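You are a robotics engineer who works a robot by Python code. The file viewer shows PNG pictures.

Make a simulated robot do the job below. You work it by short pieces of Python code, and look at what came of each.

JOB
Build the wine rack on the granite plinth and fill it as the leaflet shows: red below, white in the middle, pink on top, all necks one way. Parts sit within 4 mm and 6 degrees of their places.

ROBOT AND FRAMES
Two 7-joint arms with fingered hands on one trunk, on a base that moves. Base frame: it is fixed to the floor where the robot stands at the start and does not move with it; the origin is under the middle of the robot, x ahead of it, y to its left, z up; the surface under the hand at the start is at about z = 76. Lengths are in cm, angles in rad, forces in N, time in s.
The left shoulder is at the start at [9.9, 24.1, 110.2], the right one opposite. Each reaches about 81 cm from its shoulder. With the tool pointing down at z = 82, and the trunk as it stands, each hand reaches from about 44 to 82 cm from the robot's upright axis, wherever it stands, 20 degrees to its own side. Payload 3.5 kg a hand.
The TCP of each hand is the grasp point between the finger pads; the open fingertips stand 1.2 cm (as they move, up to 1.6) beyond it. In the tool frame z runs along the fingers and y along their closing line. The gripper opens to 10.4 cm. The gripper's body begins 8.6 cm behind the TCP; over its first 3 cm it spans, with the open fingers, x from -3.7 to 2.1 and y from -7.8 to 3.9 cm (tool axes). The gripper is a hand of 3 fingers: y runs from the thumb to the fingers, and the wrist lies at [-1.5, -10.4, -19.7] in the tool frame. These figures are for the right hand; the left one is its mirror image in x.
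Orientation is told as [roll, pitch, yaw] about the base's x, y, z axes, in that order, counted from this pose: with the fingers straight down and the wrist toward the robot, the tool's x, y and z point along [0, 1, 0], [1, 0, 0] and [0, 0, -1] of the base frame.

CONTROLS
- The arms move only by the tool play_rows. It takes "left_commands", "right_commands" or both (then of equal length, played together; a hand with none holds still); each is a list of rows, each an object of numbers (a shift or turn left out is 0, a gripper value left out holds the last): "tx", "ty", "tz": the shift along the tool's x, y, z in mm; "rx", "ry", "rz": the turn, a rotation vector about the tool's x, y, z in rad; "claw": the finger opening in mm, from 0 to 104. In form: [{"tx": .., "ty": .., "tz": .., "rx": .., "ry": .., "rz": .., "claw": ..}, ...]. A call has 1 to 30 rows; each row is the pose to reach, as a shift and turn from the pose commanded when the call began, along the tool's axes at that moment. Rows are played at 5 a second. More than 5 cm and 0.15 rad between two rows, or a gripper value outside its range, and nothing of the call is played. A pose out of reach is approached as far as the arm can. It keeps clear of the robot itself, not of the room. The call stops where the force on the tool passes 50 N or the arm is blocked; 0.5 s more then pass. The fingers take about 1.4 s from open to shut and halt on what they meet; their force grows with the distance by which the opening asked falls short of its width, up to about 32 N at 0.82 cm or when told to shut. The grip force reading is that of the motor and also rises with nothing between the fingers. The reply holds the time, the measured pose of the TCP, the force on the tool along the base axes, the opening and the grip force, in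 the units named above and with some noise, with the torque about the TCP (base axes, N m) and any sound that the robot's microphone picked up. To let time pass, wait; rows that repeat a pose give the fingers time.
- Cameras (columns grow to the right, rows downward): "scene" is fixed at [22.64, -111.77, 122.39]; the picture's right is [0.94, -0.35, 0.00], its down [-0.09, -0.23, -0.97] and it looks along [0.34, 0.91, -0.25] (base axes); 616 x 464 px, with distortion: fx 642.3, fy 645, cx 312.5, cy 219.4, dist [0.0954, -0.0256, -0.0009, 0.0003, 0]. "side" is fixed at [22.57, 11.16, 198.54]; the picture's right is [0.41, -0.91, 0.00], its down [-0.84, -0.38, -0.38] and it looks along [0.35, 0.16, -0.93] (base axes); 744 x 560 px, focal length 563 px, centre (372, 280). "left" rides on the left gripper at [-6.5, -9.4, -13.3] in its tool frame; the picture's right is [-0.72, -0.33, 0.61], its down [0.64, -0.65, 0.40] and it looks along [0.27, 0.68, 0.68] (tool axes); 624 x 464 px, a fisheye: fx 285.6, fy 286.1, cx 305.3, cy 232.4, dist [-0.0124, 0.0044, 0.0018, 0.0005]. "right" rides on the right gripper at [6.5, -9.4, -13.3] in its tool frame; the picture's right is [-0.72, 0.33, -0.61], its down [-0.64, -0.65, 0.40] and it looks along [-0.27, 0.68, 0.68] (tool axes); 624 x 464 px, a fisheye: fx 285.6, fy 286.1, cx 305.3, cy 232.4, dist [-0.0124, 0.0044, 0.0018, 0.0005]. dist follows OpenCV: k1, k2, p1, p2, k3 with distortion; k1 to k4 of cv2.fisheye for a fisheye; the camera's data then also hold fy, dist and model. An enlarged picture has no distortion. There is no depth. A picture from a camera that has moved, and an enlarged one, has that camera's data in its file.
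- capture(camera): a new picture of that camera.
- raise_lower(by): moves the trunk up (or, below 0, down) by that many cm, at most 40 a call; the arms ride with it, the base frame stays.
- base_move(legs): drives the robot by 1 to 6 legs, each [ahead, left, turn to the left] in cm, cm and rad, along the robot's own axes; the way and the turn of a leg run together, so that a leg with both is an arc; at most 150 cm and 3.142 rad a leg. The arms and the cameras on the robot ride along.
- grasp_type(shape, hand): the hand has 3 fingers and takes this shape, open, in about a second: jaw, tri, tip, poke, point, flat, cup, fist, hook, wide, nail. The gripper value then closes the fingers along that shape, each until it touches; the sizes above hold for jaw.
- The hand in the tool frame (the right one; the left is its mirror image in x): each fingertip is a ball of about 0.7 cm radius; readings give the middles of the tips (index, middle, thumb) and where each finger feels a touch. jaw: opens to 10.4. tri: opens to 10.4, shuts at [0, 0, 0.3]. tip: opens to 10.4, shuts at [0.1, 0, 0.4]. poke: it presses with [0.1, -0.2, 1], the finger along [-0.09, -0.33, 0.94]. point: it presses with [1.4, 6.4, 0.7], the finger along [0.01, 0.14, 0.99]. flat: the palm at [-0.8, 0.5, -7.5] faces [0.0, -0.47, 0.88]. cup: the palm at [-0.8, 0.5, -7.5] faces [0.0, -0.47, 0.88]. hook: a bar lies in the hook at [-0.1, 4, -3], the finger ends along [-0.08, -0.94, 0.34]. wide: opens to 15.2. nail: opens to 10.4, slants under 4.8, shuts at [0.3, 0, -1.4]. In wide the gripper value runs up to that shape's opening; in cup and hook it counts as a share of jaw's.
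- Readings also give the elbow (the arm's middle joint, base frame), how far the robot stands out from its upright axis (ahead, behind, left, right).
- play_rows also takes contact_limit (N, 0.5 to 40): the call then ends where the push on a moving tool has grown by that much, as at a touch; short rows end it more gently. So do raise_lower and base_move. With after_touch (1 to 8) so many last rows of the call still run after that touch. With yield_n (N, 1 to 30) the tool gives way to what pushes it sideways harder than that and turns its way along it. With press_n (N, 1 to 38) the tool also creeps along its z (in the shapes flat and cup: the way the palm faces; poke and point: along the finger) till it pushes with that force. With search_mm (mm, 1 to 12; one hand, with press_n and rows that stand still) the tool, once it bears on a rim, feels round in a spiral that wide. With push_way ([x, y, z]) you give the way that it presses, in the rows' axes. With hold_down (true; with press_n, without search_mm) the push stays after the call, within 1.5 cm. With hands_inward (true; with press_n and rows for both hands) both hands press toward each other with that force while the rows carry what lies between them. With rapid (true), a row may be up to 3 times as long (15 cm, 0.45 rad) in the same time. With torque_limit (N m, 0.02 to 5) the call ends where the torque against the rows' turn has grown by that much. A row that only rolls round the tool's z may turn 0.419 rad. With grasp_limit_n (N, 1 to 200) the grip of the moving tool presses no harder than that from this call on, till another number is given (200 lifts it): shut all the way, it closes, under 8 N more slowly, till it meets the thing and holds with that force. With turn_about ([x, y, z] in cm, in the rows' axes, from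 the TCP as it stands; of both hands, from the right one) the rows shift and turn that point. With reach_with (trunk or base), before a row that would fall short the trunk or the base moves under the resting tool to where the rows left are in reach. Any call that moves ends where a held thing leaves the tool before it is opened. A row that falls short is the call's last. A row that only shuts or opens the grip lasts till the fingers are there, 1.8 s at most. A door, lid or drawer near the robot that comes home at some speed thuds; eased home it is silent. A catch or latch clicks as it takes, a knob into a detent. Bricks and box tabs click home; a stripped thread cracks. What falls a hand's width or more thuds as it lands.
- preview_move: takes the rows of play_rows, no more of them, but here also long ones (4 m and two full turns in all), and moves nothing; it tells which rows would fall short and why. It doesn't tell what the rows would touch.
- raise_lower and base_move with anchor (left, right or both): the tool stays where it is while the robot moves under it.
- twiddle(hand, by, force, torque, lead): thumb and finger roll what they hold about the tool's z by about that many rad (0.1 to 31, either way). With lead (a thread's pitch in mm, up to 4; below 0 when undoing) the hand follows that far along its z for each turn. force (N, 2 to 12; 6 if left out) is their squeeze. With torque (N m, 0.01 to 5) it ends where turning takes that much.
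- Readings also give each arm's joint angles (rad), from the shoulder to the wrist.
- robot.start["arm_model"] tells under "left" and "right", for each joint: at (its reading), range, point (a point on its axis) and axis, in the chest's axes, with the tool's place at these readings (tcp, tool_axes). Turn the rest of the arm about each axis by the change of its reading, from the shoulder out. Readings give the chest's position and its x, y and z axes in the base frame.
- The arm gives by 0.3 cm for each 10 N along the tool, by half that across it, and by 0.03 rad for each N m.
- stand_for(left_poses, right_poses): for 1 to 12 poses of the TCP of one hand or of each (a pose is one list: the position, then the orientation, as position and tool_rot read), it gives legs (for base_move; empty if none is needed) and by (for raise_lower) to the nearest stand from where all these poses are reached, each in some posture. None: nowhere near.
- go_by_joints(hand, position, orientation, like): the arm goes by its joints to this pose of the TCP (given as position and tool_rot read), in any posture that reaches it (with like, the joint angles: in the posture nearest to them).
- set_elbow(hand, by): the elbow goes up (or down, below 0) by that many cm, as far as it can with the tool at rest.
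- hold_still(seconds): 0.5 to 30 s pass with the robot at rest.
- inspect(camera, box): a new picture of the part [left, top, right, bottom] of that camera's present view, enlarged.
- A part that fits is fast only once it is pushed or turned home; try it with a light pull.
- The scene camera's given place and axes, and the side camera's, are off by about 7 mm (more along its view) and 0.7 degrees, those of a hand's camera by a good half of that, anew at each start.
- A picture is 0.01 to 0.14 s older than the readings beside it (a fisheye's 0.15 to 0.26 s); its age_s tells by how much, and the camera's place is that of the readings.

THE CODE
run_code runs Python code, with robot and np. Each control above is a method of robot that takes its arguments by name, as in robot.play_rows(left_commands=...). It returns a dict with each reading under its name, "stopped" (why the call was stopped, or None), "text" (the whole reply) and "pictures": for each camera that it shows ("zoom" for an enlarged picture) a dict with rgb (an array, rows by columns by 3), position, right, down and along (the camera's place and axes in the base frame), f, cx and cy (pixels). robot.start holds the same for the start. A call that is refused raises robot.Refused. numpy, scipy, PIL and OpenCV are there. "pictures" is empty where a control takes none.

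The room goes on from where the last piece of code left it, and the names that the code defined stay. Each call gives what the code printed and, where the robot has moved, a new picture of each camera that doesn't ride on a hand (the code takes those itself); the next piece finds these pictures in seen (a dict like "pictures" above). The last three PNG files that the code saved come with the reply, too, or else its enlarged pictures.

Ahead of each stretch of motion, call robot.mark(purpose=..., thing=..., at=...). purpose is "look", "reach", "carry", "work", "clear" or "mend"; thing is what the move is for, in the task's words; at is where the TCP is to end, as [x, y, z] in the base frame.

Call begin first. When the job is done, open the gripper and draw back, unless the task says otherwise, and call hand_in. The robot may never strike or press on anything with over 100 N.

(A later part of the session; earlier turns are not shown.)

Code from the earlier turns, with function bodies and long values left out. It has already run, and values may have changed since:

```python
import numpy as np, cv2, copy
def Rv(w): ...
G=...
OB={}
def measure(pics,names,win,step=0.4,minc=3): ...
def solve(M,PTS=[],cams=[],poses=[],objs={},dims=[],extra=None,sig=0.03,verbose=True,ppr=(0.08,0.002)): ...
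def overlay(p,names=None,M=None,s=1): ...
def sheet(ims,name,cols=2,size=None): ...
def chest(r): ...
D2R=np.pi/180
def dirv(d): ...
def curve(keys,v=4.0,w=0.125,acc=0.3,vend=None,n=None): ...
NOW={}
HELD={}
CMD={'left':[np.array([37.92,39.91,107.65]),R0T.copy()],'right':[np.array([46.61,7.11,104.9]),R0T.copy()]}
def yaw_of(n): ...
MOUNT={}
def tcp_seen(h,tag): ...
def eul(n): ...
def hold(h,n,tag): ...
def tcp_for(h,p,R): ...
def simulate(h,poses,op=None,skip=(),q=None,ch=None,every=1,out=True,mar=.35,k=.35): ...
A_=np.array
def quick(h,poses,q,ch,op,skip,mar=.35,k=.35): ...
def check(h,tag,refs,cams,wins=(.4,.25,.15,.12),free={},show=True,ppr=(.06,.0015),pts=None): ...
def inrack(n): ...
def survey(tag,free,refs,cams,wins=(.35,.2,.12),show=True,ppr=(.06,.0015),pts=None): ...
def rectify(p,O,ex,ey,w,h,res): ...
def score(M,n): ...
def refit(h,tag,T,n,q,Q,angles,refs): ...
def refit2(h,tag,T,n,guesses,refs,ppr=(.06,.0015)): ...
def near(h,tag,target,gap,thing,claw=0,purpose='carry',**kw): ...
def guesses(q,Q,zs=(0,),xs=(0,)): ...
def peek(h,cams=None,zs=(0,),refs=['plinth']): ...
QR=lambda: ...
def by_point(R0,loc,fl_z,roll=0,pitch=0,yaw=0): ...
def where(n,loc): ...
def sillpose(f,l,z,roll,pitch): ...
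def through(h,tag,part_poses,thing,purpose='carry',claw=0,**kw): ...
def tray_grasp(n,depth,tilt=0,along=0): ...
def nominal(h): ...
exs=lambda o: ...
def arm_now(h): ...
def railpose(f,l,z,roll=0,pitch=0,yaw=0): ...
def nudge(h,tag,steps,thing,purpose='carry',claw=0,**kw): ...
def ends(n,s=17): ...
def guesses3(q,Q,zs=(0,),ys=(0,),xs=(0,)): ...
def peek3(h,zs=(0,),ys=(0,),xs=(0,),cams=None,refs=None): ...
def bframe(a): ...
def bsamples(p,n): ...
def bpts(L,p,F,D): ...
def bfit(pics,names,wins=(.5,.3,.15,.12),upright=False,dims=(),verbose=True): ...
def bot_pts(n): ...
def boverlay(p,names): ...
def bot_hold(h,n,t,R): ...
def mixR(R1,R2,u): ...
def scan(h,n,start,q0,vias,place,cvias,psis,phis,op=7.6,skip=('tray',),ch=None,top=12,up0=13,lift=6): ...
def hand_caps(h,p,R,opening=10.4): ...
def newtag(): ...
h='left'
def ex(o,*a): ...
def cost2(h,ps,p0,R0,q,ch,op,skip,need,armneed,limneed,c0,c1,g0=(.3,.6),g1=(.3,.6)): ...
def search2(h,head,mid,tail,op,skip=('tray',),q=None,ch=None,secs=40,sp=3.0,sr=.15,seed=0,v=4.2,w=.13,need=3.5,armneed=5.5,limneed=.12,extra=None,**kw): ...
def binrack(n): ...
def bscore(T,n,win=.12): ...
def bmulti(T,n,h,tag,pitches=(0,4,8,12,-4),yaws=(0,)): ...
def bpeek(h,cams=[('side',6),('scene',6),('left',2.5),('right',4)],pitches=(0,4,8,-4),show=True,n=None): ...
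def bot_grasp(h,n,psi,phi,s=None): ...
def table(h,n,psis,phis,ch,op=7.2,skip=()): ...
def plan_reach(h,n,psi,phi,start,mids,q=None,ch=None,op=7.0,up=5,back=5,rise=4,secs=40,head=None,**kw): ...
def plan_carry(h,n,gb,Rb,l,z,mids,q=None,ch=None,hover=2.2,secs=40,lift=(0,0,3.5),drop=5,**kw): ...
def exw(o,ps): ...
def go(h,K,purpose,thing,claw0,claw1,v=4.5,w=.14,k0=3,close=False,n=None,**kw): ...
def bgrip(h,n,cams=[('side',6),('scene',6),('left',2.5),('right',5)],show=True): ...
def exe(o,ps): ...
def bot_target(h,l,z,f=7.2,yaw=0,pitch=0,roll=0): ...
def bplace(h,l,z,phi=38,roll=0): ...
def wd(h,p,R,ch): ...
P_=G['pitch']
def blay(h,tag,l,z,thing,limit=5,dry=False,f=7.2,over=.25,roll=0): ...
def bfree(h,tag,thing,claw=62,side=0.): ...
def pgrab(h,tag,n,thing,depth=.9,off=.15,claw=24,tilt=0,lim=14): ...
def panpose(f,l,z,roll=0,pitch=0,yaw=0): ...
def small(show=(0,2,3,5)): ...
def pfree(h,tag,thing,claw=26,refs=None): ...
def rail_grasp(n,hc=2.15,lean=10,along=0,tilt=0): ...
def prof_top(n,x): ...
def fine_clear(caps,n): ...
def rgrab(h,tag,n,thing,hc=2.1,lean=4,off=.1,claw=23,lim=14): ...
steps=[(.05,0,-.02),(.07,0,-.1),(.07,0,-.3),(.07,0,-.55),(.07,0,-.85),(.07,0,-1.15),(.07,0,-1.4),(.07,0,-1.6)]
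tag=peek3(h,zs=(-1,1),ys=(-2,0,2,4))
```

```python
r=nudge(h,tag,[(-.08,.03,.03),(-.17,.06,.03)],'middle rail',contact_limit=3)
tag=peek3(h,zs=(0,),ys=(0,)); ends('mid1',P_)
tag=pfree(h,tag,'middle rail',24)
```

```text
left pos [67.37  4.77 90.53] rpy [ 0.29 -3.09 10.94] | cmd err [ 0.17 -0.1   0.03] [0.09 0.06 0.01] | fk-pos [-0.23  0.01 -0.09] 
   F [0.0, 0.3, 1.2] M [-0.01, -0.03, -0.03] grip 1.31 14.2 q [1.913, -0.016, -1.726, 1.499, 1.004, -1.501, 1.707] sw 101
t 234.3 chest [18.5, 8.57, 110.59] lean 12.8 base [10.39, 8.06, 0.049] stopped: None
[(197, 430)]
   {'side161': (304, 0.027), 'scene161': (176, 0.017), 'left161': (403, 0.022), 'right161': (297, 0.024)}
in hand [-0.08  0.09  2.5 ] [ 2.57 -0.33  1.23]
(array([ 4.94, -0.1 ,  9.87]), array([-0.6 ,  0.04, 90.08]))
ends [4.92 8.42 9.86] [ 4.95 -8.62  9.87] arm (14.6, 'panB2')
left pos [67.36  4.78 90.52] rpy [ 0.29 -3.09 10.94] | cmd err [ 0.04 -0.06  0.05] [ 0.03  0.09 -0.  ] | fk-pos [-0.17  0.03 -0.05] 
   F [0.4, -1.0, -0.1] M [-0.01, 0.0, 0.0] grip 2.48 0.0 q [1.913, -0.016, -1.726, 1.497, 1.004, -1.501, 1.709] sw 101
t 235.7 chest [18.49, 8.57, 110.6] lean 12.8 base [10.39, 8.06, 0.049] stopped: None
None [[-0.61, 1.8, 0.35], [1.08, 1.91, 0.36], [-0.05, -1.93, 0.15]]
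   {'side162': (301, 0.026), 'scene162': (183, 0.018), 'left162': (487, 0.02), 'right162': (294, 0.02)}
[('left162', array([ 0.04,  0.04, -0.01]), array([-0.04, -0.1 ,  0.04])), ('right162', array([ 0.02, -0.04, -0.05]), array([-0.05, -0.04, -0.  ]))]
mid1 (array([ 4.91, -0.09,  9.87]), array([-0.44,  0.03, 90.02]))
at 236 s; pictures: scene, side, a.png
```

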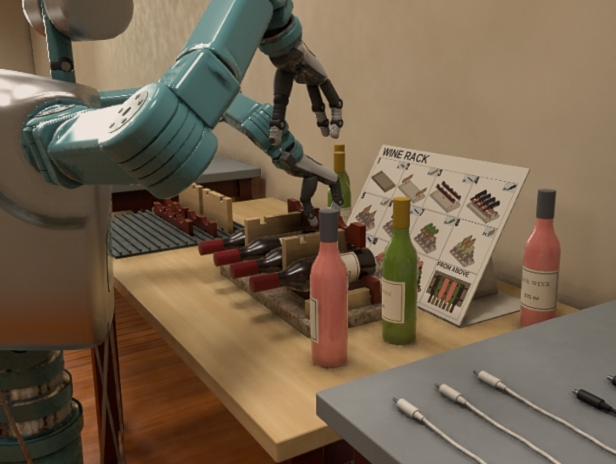

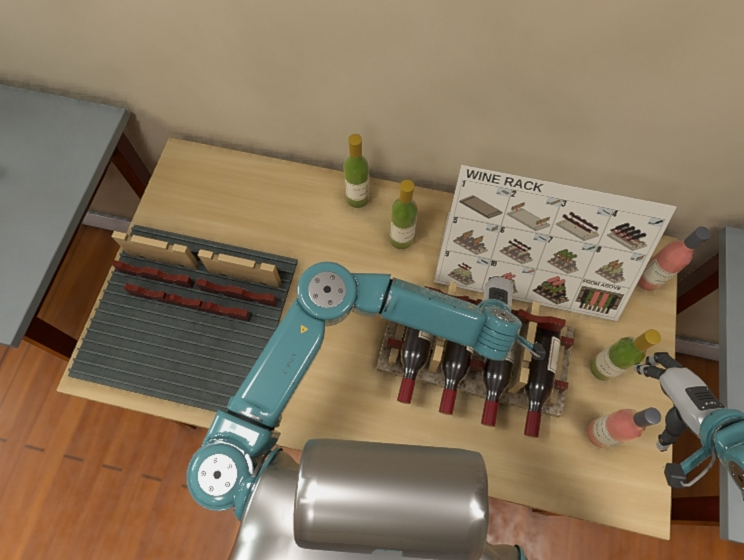

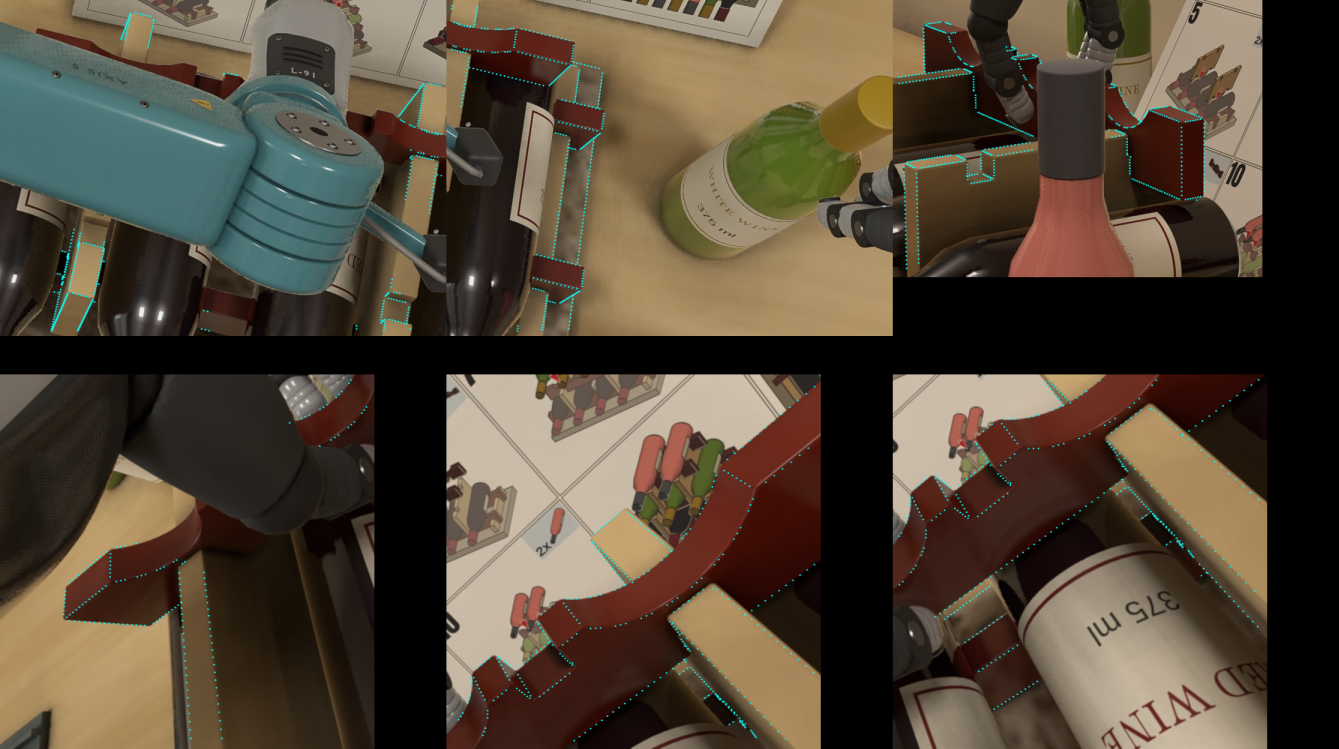

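```python
REF=['plinth','sillA','sillB','long1','long2','panA2','panB2','mid1']
t,R=CMD[h]; gp,Rg=rail_grasp('mid2',2.1,10); fw=A_([*dirv(yaw_of('mid2'))[:2],0]); pre=gp+[0,0,3.2]-fw*.3
mid=[(A_([65,16,100.]),mixR(R,Rg,.2)),(A_([57,40,99.]),mixR(R,Rg,.6)),(A_([46,60,94.]),mixR(R,Rg,.95))]
K=search2(h,[(t,R),(t+[0,0,6],R)],mid,[(pre+[-.4,0,5],Rg),(pre,Rg)],2.4,secs=60,limneed=.15,v=4.7,w=.14,extra=lambda o,ps:exw(o,ps)+25*max(0,.22-o['lim'][-1]))
ps=curve(K,v=4.7,w=.14); q1=simulate(h,ps,2.4,skip=()); print(simulate.W)
simulate(h,[(gp,Rg)],2.2,q=q1,skip=('mid2',))
```

```text
cost 18.5 -> 8.1 in 79 rounds {'hand': 0.2, 'held': 99, 'arm': 15.1, 'body': 7.6} {'hand': 0.7, 'held': 99, 'arm': 18.2, 'body': 20.9}
   via [ 67.3  15.6 103.4] [ 0. -3. 11.]
   via [ 63.3  38.9 101.8] [-0. -4. 11.]
   via [56.6 56.5 98.5] [-0. -3. 11.]
1 [67.3  4.9 91.4] sw 101 [ 1.93 -0.01 -1.71  1.5   1.02 -1.51  1.7 ] (15.4, 'panB2') (0.2, 'mid1') 
2 [67.3  5.4 93.6] sw 101 [ 1.97  0.01 -1.68  1.51  1.05 -1.53  1.67] (17.5, 'panB2') (0.9, 'mid1') 
3 [67.2  7.4 96.8] sw 101 [ 2.02  0.08 -1.64  1.56  1.1  -1.56  1.63] (20.1, 'panB2') (3.5, 'mid1') 
4 [67.1 11.2 99.5] sw 100 [ 2.06  0.2  -1.61  1.66  1.13 -1.58  1.59] (22.4, 'panB2') (6.1, 'mid1') 
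5 [ 66.7  15.6 101.1] sw 99 [ 2.09  0.34 -1.59  1.76  1.16 -1.58  1.55] (24.1, 'panB2') (7.7, 'mid1') 
6 [ 66.2  20.1 102. ] sw 97 [ 2.11  0.49 -1.58  1.86  1.17 -1.57  1.5 ] (25.4, 'mid1') (8.6, 'mid1') 
7 [ 65.6  24.8 102.3] sw 95 [ 2.12  0.64 -1.58  1.95  1.17 -1.55  1.44] (26.3, 'mid1') (10.4, 'mid1') 
8 [ 64.8  29.4 102.3] sw 93 [ 2.12  0.79 -1.58  2.02  1.18 -1.52  1.36] (27.6, 'mid1') (11.6, 'g2') 
9 [ 63.8  33.9 101.9] sw 90 [ 2.12  0.95 -1.58  2.07  1.18 -1.48  1.27] (28.1, 'panA1') (13.0, 'g2') 
10 [ 62.7  38.5 101.5] sw 88 [ 2.11  1.1  -1.58  2.11  1.19 -1.43  1.16] (28.9, 'panA1') (15.7, 'g2') 
11 [ 61.4  42.9 100.8] sw 85 [ 2.11  1.24 -1.58  2.13  1.2  -1.38  1.04] (28.8, 'tray') (15.2, 'panA1') 
12 [59.8 47.2 99.9] sw 83 [ 2.1   1.39 -1.59  2.13  1.21 -1.32  0.91] (27.6, 'tray') (12.7, 'panA1') 
13 [57.9 51.3 98.6] sw 82 [ 2.08  1.53 -1.6   2.14  1.23 -1.25  0.79] (26.3, 'tray') (11.0, 'panA1') 
14 [55.6 55.  96.8] sw 82 [ 2.06  1.67 -1.62  2.14  1.23 -1.16  0.67] (25.6, 'tray') (9.5, 'panA1') 
15 [53.1 58.3 94.7] sw 82 [ 2.03  1.81 -1.66  2.14  1.24 -1.06  0.54] (25.6, 'tray') (7.4, 'panA1') 
16 [50.5 61.2 92.1] sw 84 [ 2.01  1.94 -1.71  2.13  1.25 -0.94  0.42] (25.3, 'panA1') (5.6, 'panA1') 
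17 [48.  63.7 89.3] sw 87 [ 1.98  2.04 -1.79  2.1   1.27 -0.8   0.29] (23.9, 'mid2') (4.7, 'panA1') 
18 [46.4 65.4 86.6] sw 90 [ 1.97  2.09 -1.87  2.06  1.28 -0.69  0.2 ] (22.0, 'mid2') (4.4, 'mid2') 
19 [45.5 66.3 84.3] sw 93 [ 1.97  2.11 -1.94  2.02  1.28 -0.6   0.15] (19.9, 'tray') (2.3, 'mid2') 
20 [45.3 66.6 82.7] sw 95 [ 1.97  2.11 -2.    2.    1.27 -0.54  0.14] (18.3, 'tray') (1.1, 'mid2') 
21 [45.3 66.6 82. ] sw 95 [ 1.97  2.1  -2.02  1.99  1.26 -0.52  0.14] (17.6, 'tray') (0.7, 'mid2') 
{'arm': (15.4, 'panB2'), 'hand': (0.2, 'mid1'), 'held': (99, ''), 'short': 0, 'lim': 0.37, 'sw': 96, 'n': 21}
1 [45.6 66.7 78.8] sw 99 [ 2.    2.06 -2.15  1.93  1.18 -0.43  0.2 ] (14.4, 'tray') (0.1, 'shortB')
at 236 s; pictures: none, as the robot has not moved
```

```python
r=go(h,K,'reach','middle rail',24,23,v=4.7,k0=40)
tag=newtag(); survey(tag,{n:[0,1,3,5] for n in ('mid2','shortA','shortB')},['panA1','panB1'],[('side',6),('scene',6),('left',3)],show=False); small()
for n in ('mid2','shortA','shortB'): print(n,OB[n]['p'],eul(n))
t,R=tcp_seen(h,tag); print(t,(t-OB['mid2']['p'])@OB['mid2']['R'])
```

```text
left pos [45.12 66.79 82.04] rpy [-0.17 -9.51 11.  ] | cmd err [-0.16  0.19  0.02] [-0.26  0.45 -0.27] | fk-pos [-0.03 -0.07 -0.01] 
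   F [-0.4, -0.2, -0.2] M [0.03, -0.06, 0.01] grip 2.39 0.1 q [1.946, 2.103, -1.986, 1.988, 1.299, -0.532, 0.113] sw 96
t 240.3 chest [18.69, 8.59, 110.18] lean 13.1 base [10.38, 8.06, 0.049] stopped: None
None [[-0.51, 1.85, 0.4], [1.08, 1.91, 0.36], [-0.01, -2.03, 0.28]]
   {'side163': (393, 0.018), 'scene163': (308, 0.02), 'left163': (473, 0.022)}
[('left163', array([-0.  ,  0.07,  0.14]), array([-0.03, -0.1 ,  0.09]))]
mid2 [45.61 66.68 76.6 ] [ -0.3    0.   101.24]
shortA [52.2  57.77 76.6 ] [ -0.8    0.   101.22]
shortB [48.26 77.41 76.6 ] [ -0.4   0.  101.2]
[45.12 66.81 82.16] [0.23 0.42 5.56]
at 240 s; pictures: scene, side, a.png
```

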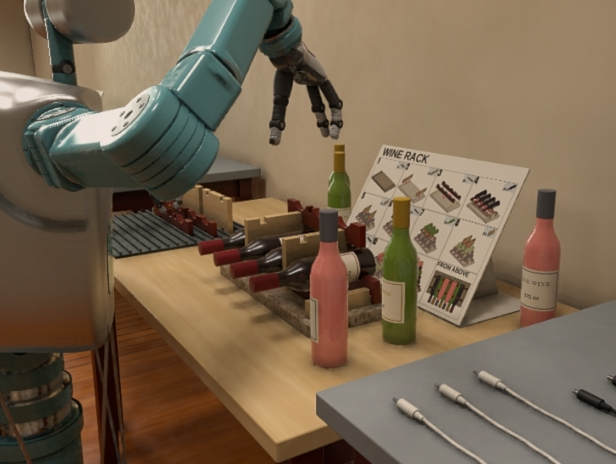

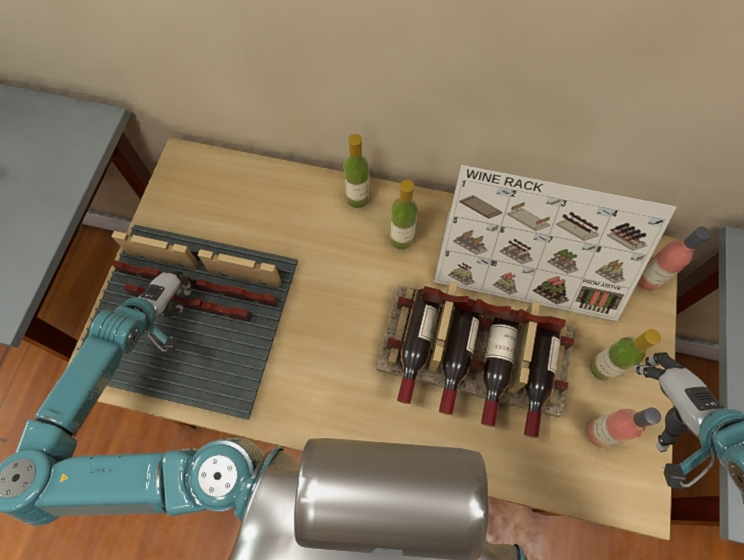

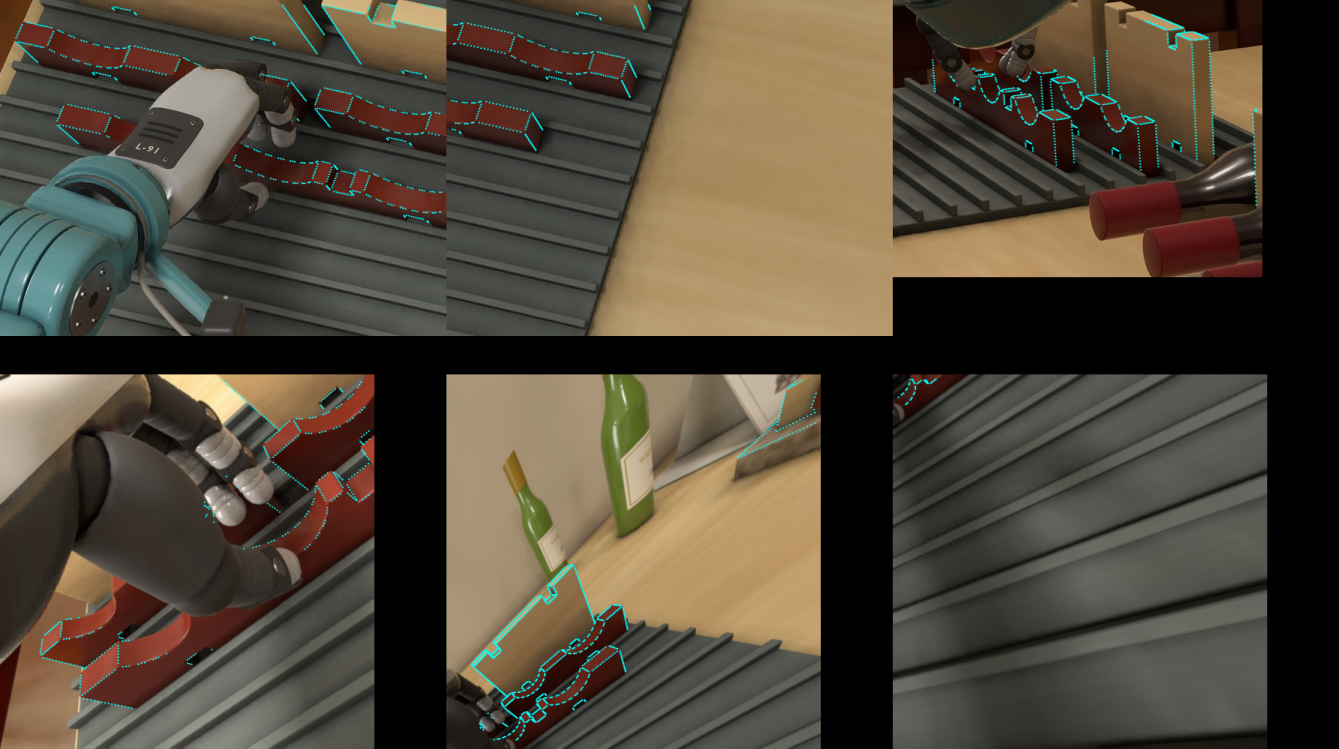

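```python
r=rgrab(h,tag,'mid2','middle rail',lean=10,off=.15)
tag=newtag(); survey(tag,{'mid2':range(6),'shortA':[0,1,3,5],'shortB':[0,1,3,5]},['panA1','panB1'],[('side',6),('scene',6),('left',3)],show=False); small()
for n in ('mid2','shortA','shortB'): print(n,OB[n]['p'],eul(n))
hold(h,'mid2',tag); CMD[h]=list(tcp_seen(h,tag))
```

```text
left pos [45.72 66.59 78.89] rpy [ 0.   -9.97 11.57] | cmd err [ 0.2  -0.07  0.07] [-0.01  0.03  0.33] | fk-pos [-0.13 -0.12 -0.08] 
   F [-0.3, 0.0, 4.1] M [-0.03, 0.06, 0.01] grip 0.8 13.8 q [1.969, 2.061, -2.122, 1.953, 1.152, -0.422, 0.236] sw 100
t 243.4 chest [18.66, 8.57, 110.21] lean 13.0 base [10.39, 8.06, 0.049] stopped: None
[[-0.68, 0.36, 0.46], [1.1, 0.39, 0.31], [0.08, -1.24, 0.62]] [[-0.75, 0.79, 0.37], [1.1, 0.85, 0.37], [0.02, -1.51, 0.18]]
   {'side164': (391, 0.018), 'scene164': (296, 0.019), 'left164': (567, 0.015)}
[('left164', array([-0.07,  0.03, -0.03]), array([-0.01,  0.03,  0.06]))]
mid2 [45.47 66.67 76.67] [ -6.5   -0.04 101.28]
shortA [52.19 57.77 76.6 ] [ -0.6    0.   101.21]
shortB [48.25 77.41 76.6 ] [ -0.18   0.   101.19]
in hand [ 0.12 -0.39  2.07] [ 3.46 -0.18  0.29]
at 243 s; pictures: scene, side, a.png
```

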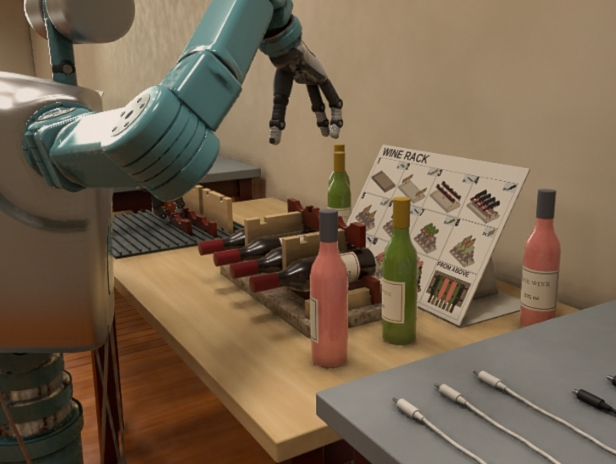

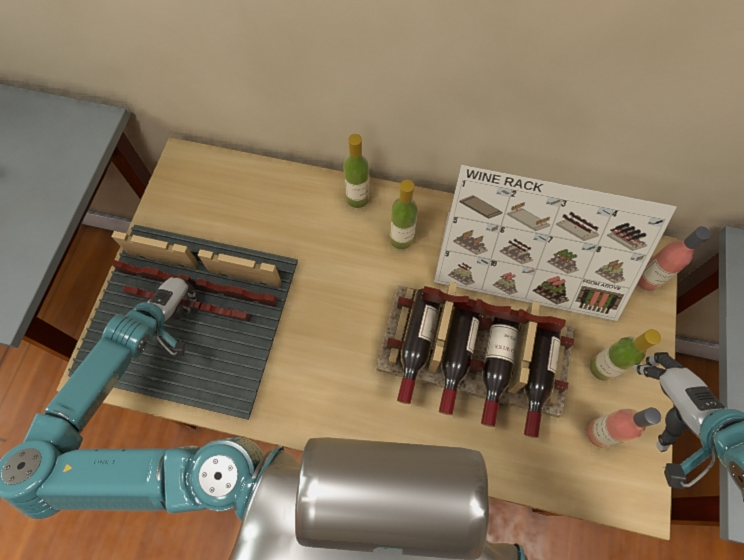

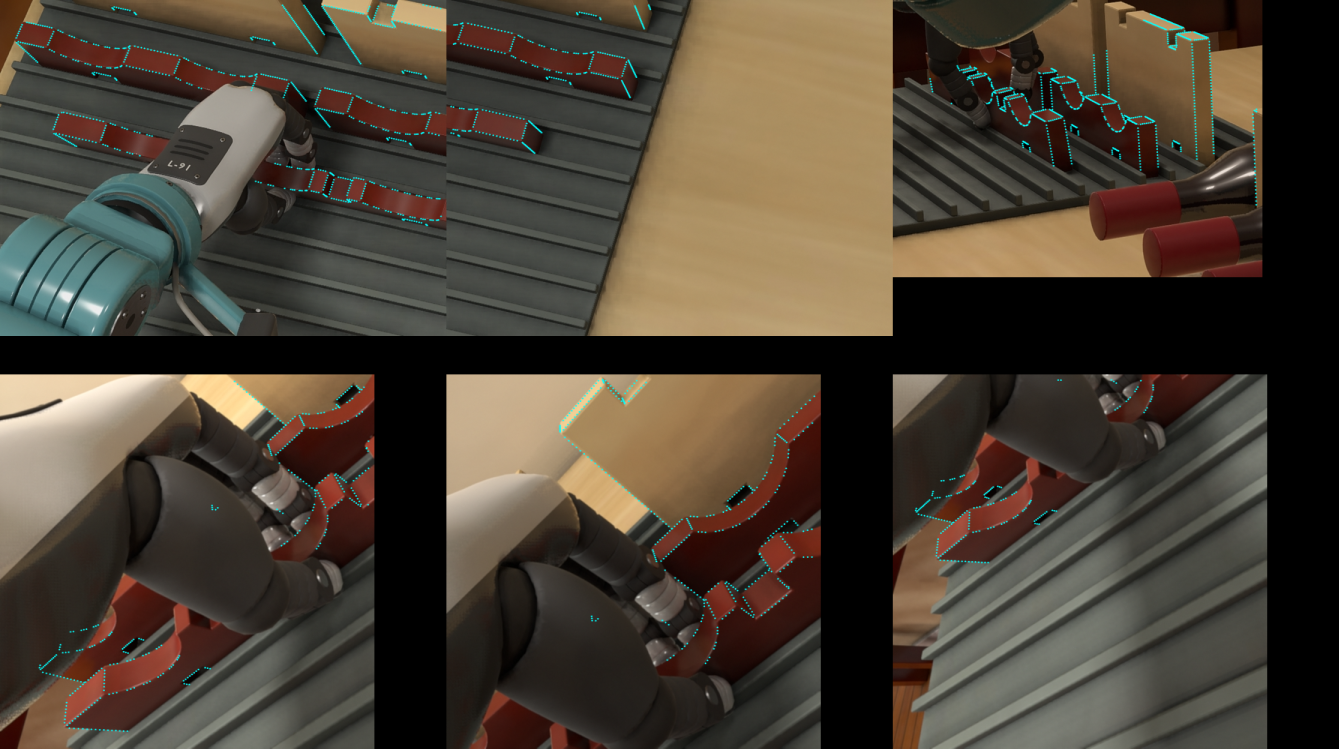

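```python
nominal(h); n_,q_,Q_=HELD[h]; HELD[h]=(n_,q_+[0,-.1,0],Rv([3*D2R,0,0])@Q_); t,R=CMD[h]
hov,tR=tcp_for(h,*railpose(-4.72,-.08,13.7))
mid=[(A_([50,56,94.]),mixR(R,tR,.2)),(A_([57,34,100.]),mixR(R,tR,.6)),(A_([58,12,100.]),mixR(R,tR,.95))]
K=search2(h,[(t,R),(t+[-.4,0,6.5],R)],mid,[(hov+[0,0,4],tR),(hov,tR)],1.5,skip=(),secs=70,limneed=.12,v=4.2,w=.125,extra=exe,need=3.5)
ps=curve(K,v=4.2,w=.125); q1=simulate(h,ps,1.5,skip=()); print(simulate.W)
o=quick(h,ps,np.array(NOW[h+'_joint angles']),chest(NOW),1.5,()); print(np.round(o['body'],1))
```

```text
cost 16.7 -> 6.8 in 95 rounds {'hand': 0.4, 'held': -0.6, 'arm': 14.2, 'body': 21.3} {'hand': 5.8, 'held': 1.5, 'arm': 19.6, 'body': 6.5}
   via [55.1 51.2 96.3] [-0. -4. 10.]
   via [59.5 35.2 99.6] [-0. -4.  9.]
   via [ 60.2  21.9 101.2] [-0. -3. 10.]
1 [45.5 66.5 79.6] sw 99 [ 1.96  2.07 -2.09  1.97  1.17 -0.44  0.22] (15.1, 'tray') (0.5, 'shortB') (0.2, 'tray') 
2 [45.7 66.1 81.5] sw 97 [ 1.95  2.09 -2.02  2.    1.2  -0.51  0.22] (17.0, 'tray') (1.5, 'shortB') (2.1, 'tray') 
3 [46.4 64.8 84.2] sw 93 [ 1.95  2.09 -1.93  2.07  1.2  -0.62  0.27] (19.7, 'tray') (3.1, 'shortA') (3.3, 'shortA') 
4 [47.7 62.5 87.1] sw 89 [ 1.97  2.05 -1.84  2.15  1.17 -0.75  0.37] (22.7, 'tray') (4.2, 'panA1') (4.9, 'shortB') 
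5 [49.3 59.8 89.5] sw 87 [ 1.99  1.99 -1.78  2.21  1.15 -0.88  0.49] (24.3, 'panA1') (4.8, 'panA1') (5.8, 'panB1') 
6 [51.  56.8 91.6] sw 85 [ 2.01  1.9  -1.73  2.26  1.14 -1.    0.61] (25.1, 'panA1') (5.5, 'panA1') (5.7, 'panB1') 
7 [52.7 53.6 93.5] sw 84 [ 2.04  1.78 -1.69  2.29  1.14 -1.11  0.73] (25.1, 'tray') (6.6, 'panA1') (6.3, 'panA1') 
8 [54.3 50.3 95.1] sw 84 [ 2.06  1.66 -1.66  2.31  1.14 -1.2   0.85] (25.1, 'tray') (7.9, 'panA1') (7.2, 'panA1') 
9 [55.8 46.9 96.5] sw 84 [ 2.08  1.53 -1.64  2.32  1.15 -1.29  0.97] (25.8, 'tray') (9.3, 'panA1') (8.3, 'panA1') 
10 [57.  43.3 97.7] sw 86 [ 2.1   1.39 -1.62  2.32  1.16 -1.36  1.08] (27.1, 'tray') (11.6, 'panA1') (9.3, 'panA1') 
11 [58.1 39.5 98.6] sw 87 [ 2.11  1.25 -1.61  2.31  1.16 -1.42  1.2 ] (28.3, 'tray') (14.5, 'panA1') (9.2, 'mid1') 
12 [58.9 35.6 99.3] sw 90 [ 2.12  1.11 -1.6   2.29  1.17 -1.48  1.31] (28.5, 'tray') (17.6, 'mid1') (6.9, 'mid1') 
13 [59.5 31.7 99.9] sw 92 [ 2.13  0.96 -1.59  2.26  1.18 -1.53  1.41] (27.9, 'panA1') (14.3, 'mid1') (6.3, 'mid1') 
14 [ 59.7  27.7 100.3] sw 94 [ 2.14  0.82 -1.59  2.23  1.19 -1.57  1.51] (27.5, 'panA1') (11.3, 'mid1') (6.8, 'mid1') 
15 [ 59.8  23.7 100.3] sw 97 [ 2.14  0.68 -1.58  2.19  1.2  -1.61  1.61] (26.2, 'panB2') (8.9, 'mid1') (7.1, 'mid1') 
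16 [ 59.6  19.7 100.1] sw 99 [ 2.13  0.54 -1.58  2.14  1.2  -1.65  1.69] (24.8, 'panB2') (7.6, 'mid1') (7.4, 'mid1') 
17 [59.3 15.7 99.7] sw 101 [ 2.13  0.4  -1.58  2.07  1.21 -1.67  1.76] (23.8, 'panB2') (7.6, 'mid1') (7.3, 'panB2') 
18 [59.  11.7 99.1] sw 102 [ 2.13  0.26 -1.59  2.    1.21 -1.68  1.82] (23.0, 'panB2') (7.5, 'panB2') (6.6, 'panB2') 
19 [58.6  8.1 98.1] sw 104 [ 2.12  0.14 -1.61  1.92  1.21 -1.69  1.87] (22.4, 'panB2') (6.9, 'panB2') (5.7, 'panB2') 
20 [58.3  5.4 97. ] sw 105 [ 2.11  0.04 -1.63  1.85  1.2  -1.68  1.9 ] (21.8, 'panB2') (7.0, 'panB2') (4.5, 'panB2') 
21 [58.1  3.8 95.6] sw 105 [ 2.09 -0.01 -1.65  1.81  1.18 -1.67  1.92] (21.0, 'panB2') (6.5, 'mid1') (3.2, 'panA2') 
22 [58.1  3.2 94.5] sw 105 [ 2.07 -0.04 -1.67  1.79  1.16 -1.66  1.94] (20.1, 'panB2') (6.0, 'mid1') (2.0, 'panA2') 
23 [58.   3.1 93.9] sw 105 [ 2.06 -0.04 -1.68  1.8   1.15 -1.65  1.94] (19.6, 'panB2') (5.8, 'mid1') (1.5, 'panA2') 
{'arm': (15.1, 'tray'), 'hand': (0.5, 'shortB'), 'held': (0.2, 'tray'), 'short': 0, 'lim': 0.2, 'sw': 106, 'n': 23}
[21.2 21.2 21.2 21.5 21.9 22.4 22.8 22.3 20.6 19.1 17.8 16.8 15.2 13.7 12.5 11.8 11.2 10.6  8.9  7.6  6.8  6.5  6.5]
at 243 s; pictures: none, as the robot has not moved
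```

```python
r=go(h,K,'carry','middle rail',0,0,v=4.2,w=.125)
tag=peek3(h,zs=(-3,0,3),xs=(-3,3)); sheet([overlay(p) for p in check.T][:9],'a.png',3,size=.6); ends('mid2',P_)
```

```text
left pos [57.76  3.02 93.9 ] rpy [-0.11 -3.55  9.05] | cmd err [-0.29 -0.07 -0.01] [-0.2  -0.59 -0.6 ] | fk-pos [ 0.06 -0.02  0.03] 
   F [-0.9, 0.2, -0.7] M [0.02, -0.01, 0.01] grip 0.69 14.7 q [2.04, -0.04, -1.653, 1.813, 1.124, -1.689, 1.943] sw 104
t 248.6 chest [18.85, 8.66, 109.94] lean 13.2 base [10.4, 8.06, 0.049] stopped: None
[[-0.53, 0.37, 0.34], [1.09, 0.43, 0.36], [0.01, -1.0, 0.25]] [[-0.52, 0.79, 0.39], [1.12, 0.9, 0.4], [0.04, -1.43, 0.34]]
[(426, 574), (426, 574), (426, 574), (426, 574), (426, 574), (426, 573)]
   {'side165': (203, 0.026), 'scene165': (287, 0.02), 'left165': (797, 0.033), 'right165': (548, 0.033)}
in hand [ 0.1  -0.39  1.99] [ 3.18 -0.58 -1.01]
(array([-5.18, -0.2 , 13.64]), array([-0.23,  0.68, 90.55]))
ends [-5.26  8.31 13.54] [-5.1  -8.72 13.74] arm (15.5, 'mid2')
at 249 s; pictures: scene, side, a.png
```

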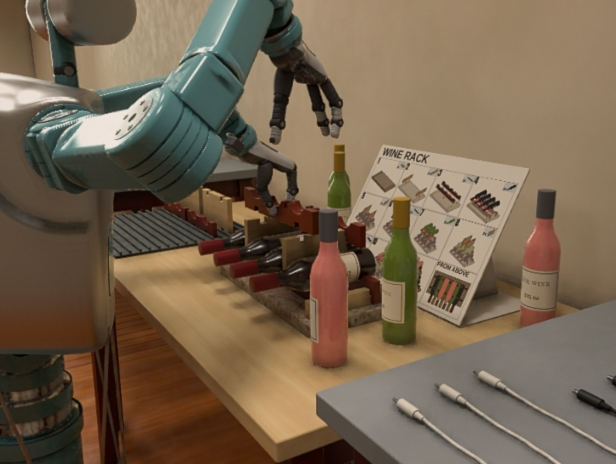

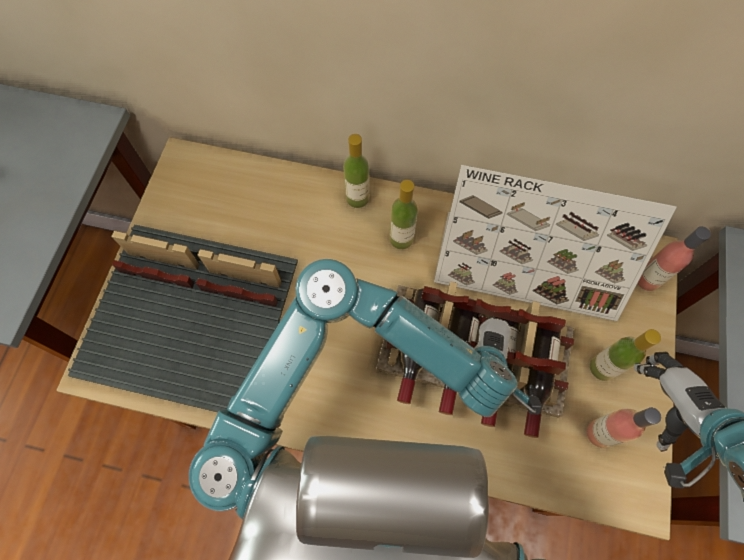

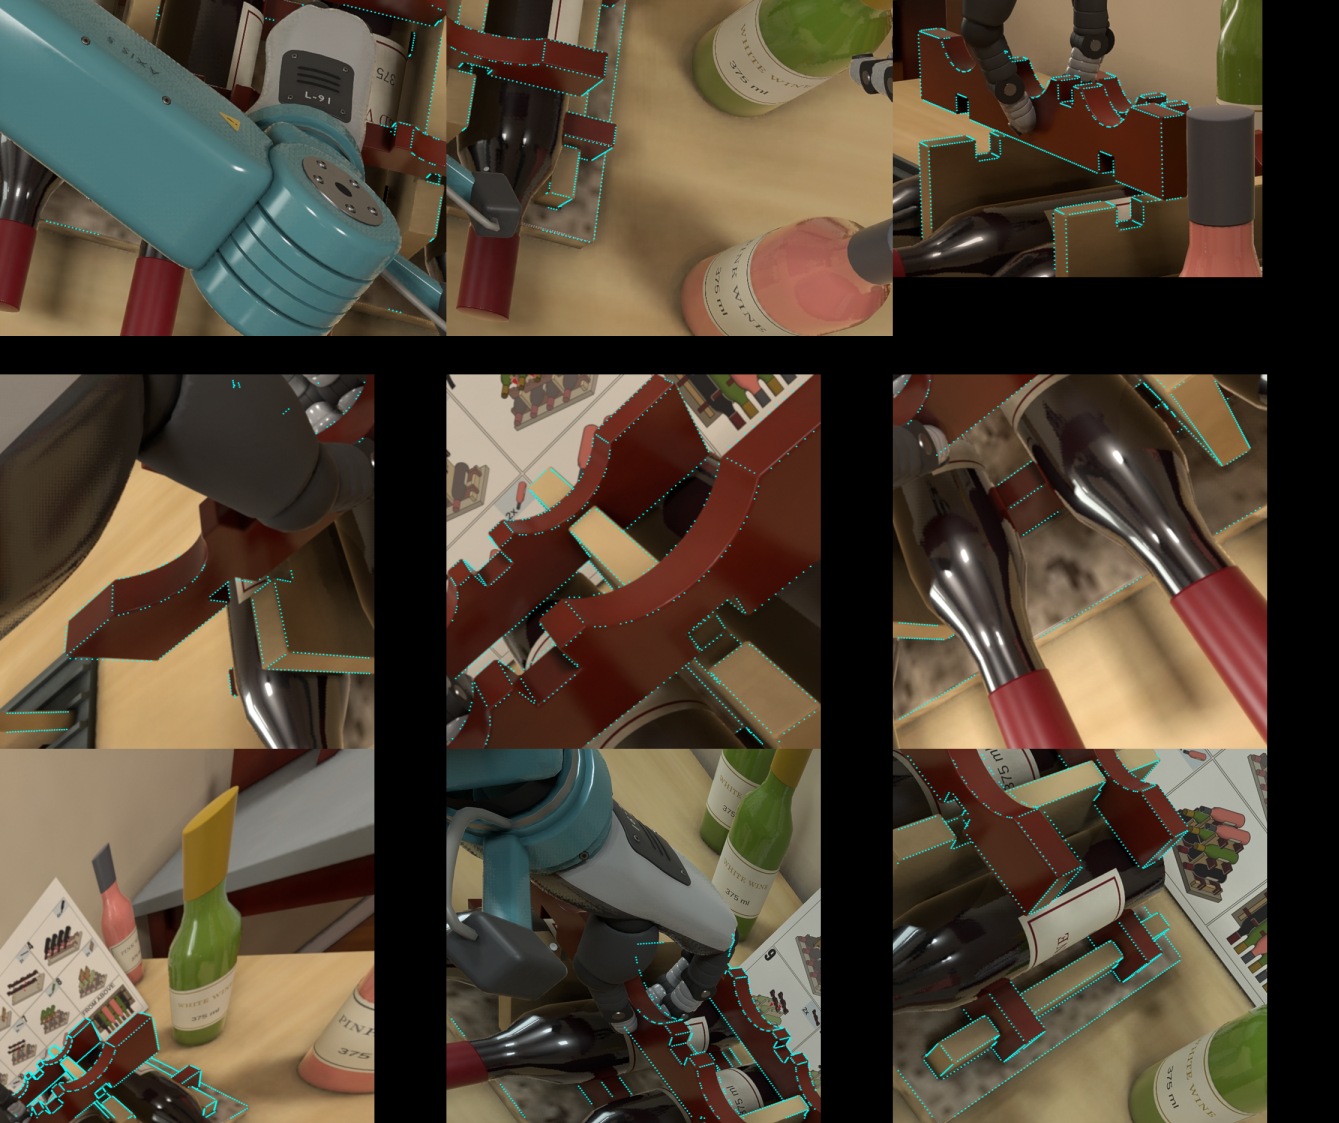

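```python
def refit_refs(h,tag,free,T=None):
    T=T or check.T; poses=sorted(set(p['pose'] for p in T if p['cam'] in MOUNT)); n=HELD[h][0] if h in HELD else None
    for win in (.2,.12):
        M=measure(T,([n] if n else [])+REF,win); sd=solve(M,poses=poses,objs={**({n:range(6)} if n else {}),**free},ppr=(.06,.0015),verbose=win<.15)
    for m in free: print(m,inrack(m))
    if n: hold(h,n,tag); print(inrack(n))
refit_refs(h,tag,{'panA2':[0,1,3,5],'panB2':[0,1,3,5],'mid1':[0,1,3,5]})
nA,nB=[where(n,(-G['rs'],0,G['Hp'])) for n in ('panA2','panB2')]; print(nA,nB)
```

```text
{'side165': (199, 0.024), 'scene165': (291, 0.02), 'left165': (792, 0.028), 'right165': (552, 0.029)}
panA2 (array([ 0.14, -8.49,  2.49]), array([ 0.4 ,  0.01, -0.3 ]))
panB2 (array([0.14, 8.7 , 2.49]), array([0.37, 0.01, 1.21]))
mid1 (array([ 4.95, -0.08,  9.87]), array([-0.64,  0.03, 90.22]))
in hand [ 0.1  -0.39  2.01] [ 3.24 -0.58 -1.  ]
(array([-5.17, -0.19, 13.64]), array([-0.2 ,  0.69, 90.54]))
[-4.66 -8.53 12.23] [-4.67  8.54 12.22]
at 249 s; pictures: none, as the robot has not moved
```

```python
OB['panB2']['p'],OB['panB2']['R']=panpose(.11,8.48,2.49,.3,0,.13); OB['panA2']['p'],OB['panA2']['R']=panpose(.11,-8.55,2.49,0,0,-.15)
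OB['mid1']['p'],OB['mid1']['R']=railpose(4.92,-.09,9.87,0,-.45,0); print(inrack('mid1'))
F0,L0=-4.70,-.07
r=through(h,tag,[railpose(F0-.25,L0-.06,13.4,-.3,0,.25),railpose(F0-.05,L0,13.05),railpose(F0,L0,12.75),railpose(F0,L0,12.55)],'middle rail',contact_limit=2.5)
tag=peek3(h,zs=(-2,0,2)); small(); ends('mid2',P_)
```

```text
(array([ 4.92, -0.09,  9.87]), array([-0.45,  0.  , 90.  ]))
left pos [58.16  3.11 92.84] rpy [ 0.57 -3.15  8.71] | cmd err [-0.18 -0.04  0.15] [-0.05  0.08  0.07] | fk-pos [ 0.01 -0.05 -0.06] 
   F [-0.4, -0.5, 0.0] M [0.01, 0.03, 0.0] grip 0.74 13.5 q [1.998, -0.04, -1.662, 1.796, 1.089, -1.688, 1.916] sw 102
t 249.8 chest [18.71, 8.59, 110.07] lean 13.1 base [10.39, 8.06, 0.049] stopped: None
[[-0.48, 0.48, 0.42], [1.1, 0.39, 0.47], [0.01, -1.01, 0.29]]
[(326, 486), (328, 486), (326, 488)]
   {'side166': (194, 0.037), 'scene166': (281, 0.022), 'left166': (597, 0.02), 'right166': (544, 0.028)}
in hand [ 0.14 -0.32  2.14] [ 3.62 -0.55 -0.93]
(array([-4.72, -0.1 , 12.58]), array([ 0.25, -0.  , 90.03]))
ends [-4.73  8.42 12.58] [-4.72 -8.62 12.58] arm (15.4, 'mid2')
at 250 s; pictures: scene, side, a.png
```

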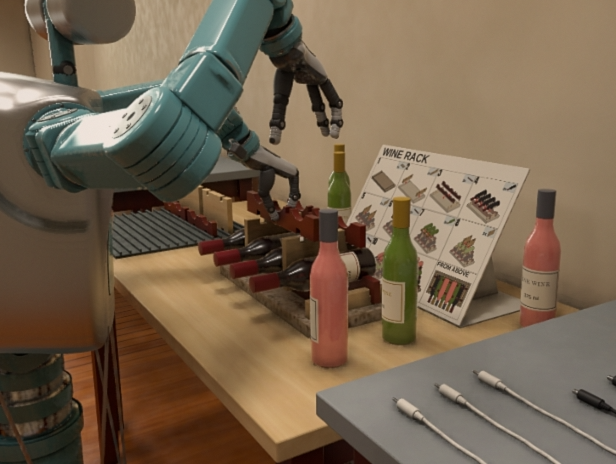

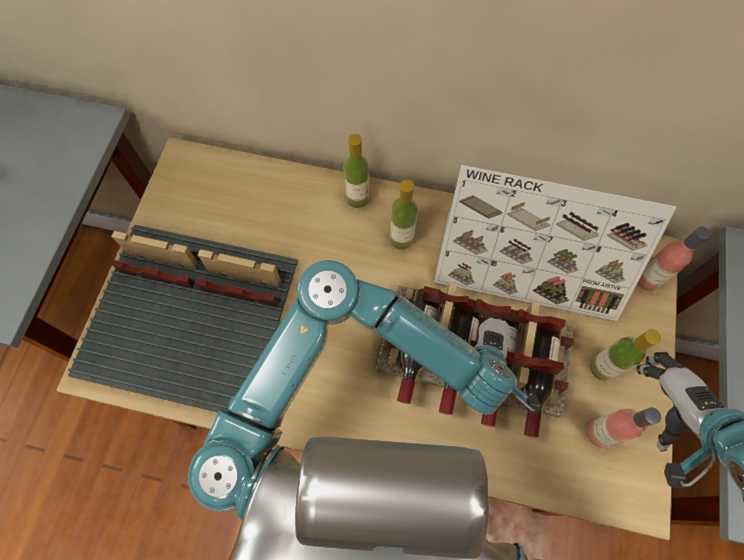

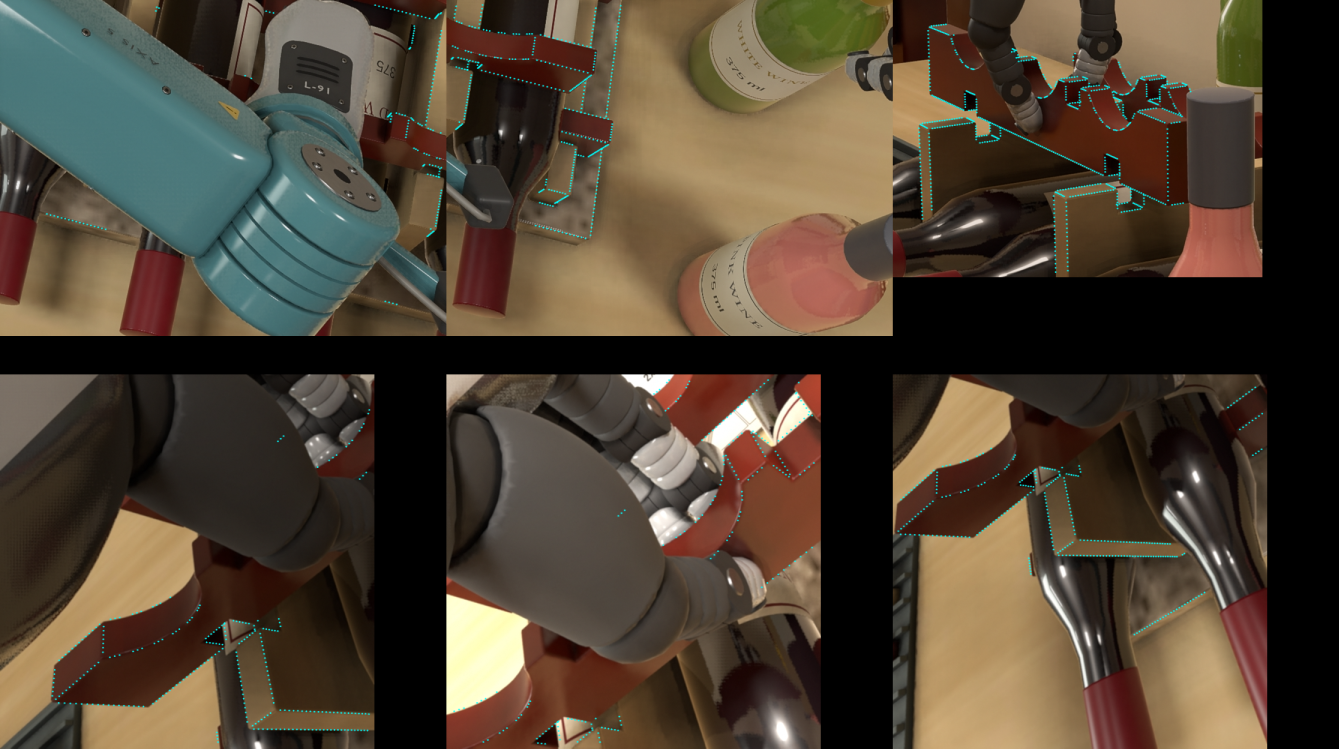

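```python
steps=[(.02,.03,-z) for z in (.1,.3,.6,.95,1.25,1.5,1.75,2.05,2.4,2.65,2.85,2.98)]
r=nudge(h,tag,steps,'middle rail',contact_limit=2.8)
tag=peek3(h,zs=(-1,1),ys=(-3,0,3)); small(); ends('mid2',P_)
```

```text
left pos [58.25  3.2  91.23] rpy [ 0.63 -3.21  8.71] | cmd err [0. 0. 0.] [0. 0. 0.] | fk-pos [ 0.08 -0.1   0.01] 
   F [0.0, -0.1, 1.9] M [0.0, -0.03, 0.0] grip 0.74 14.2 q [1.92, -0.035, -1.651, 1.799, 1.016, -1.716, 1.906] sw 98
t 251.9 chest [18.76, 8.54, 110.17] lean 13.0 base [10.39, 8.06, 0.049] stopped: stopped in row 8 (left hand): the force on the tool changed by as much as was asked; the commanded pose now lies on the row's line, as far along as the tool got
[(318, 588), (321, 580), (324, 584), (322, 582), (322, 581), (323, 584)]
   {'side167': (202, 0.022), 'scene167': (266, 0.019), 'left167': (817, 0.026), 'right167': (562, 0.023)}
in hand [ 0.12 -0.36  2.07] [ 4.3  -0.48  0.46]
(array([-4.68, -0.08, 11.07]), array([ 1.09, -0.07, 88.69]))
ends [-4.49  8.44 11.07] [-4.88 -8.59 11.06] arm (14.9, 'mid2')
at 252 s; pictures: scene, side, a.png
```

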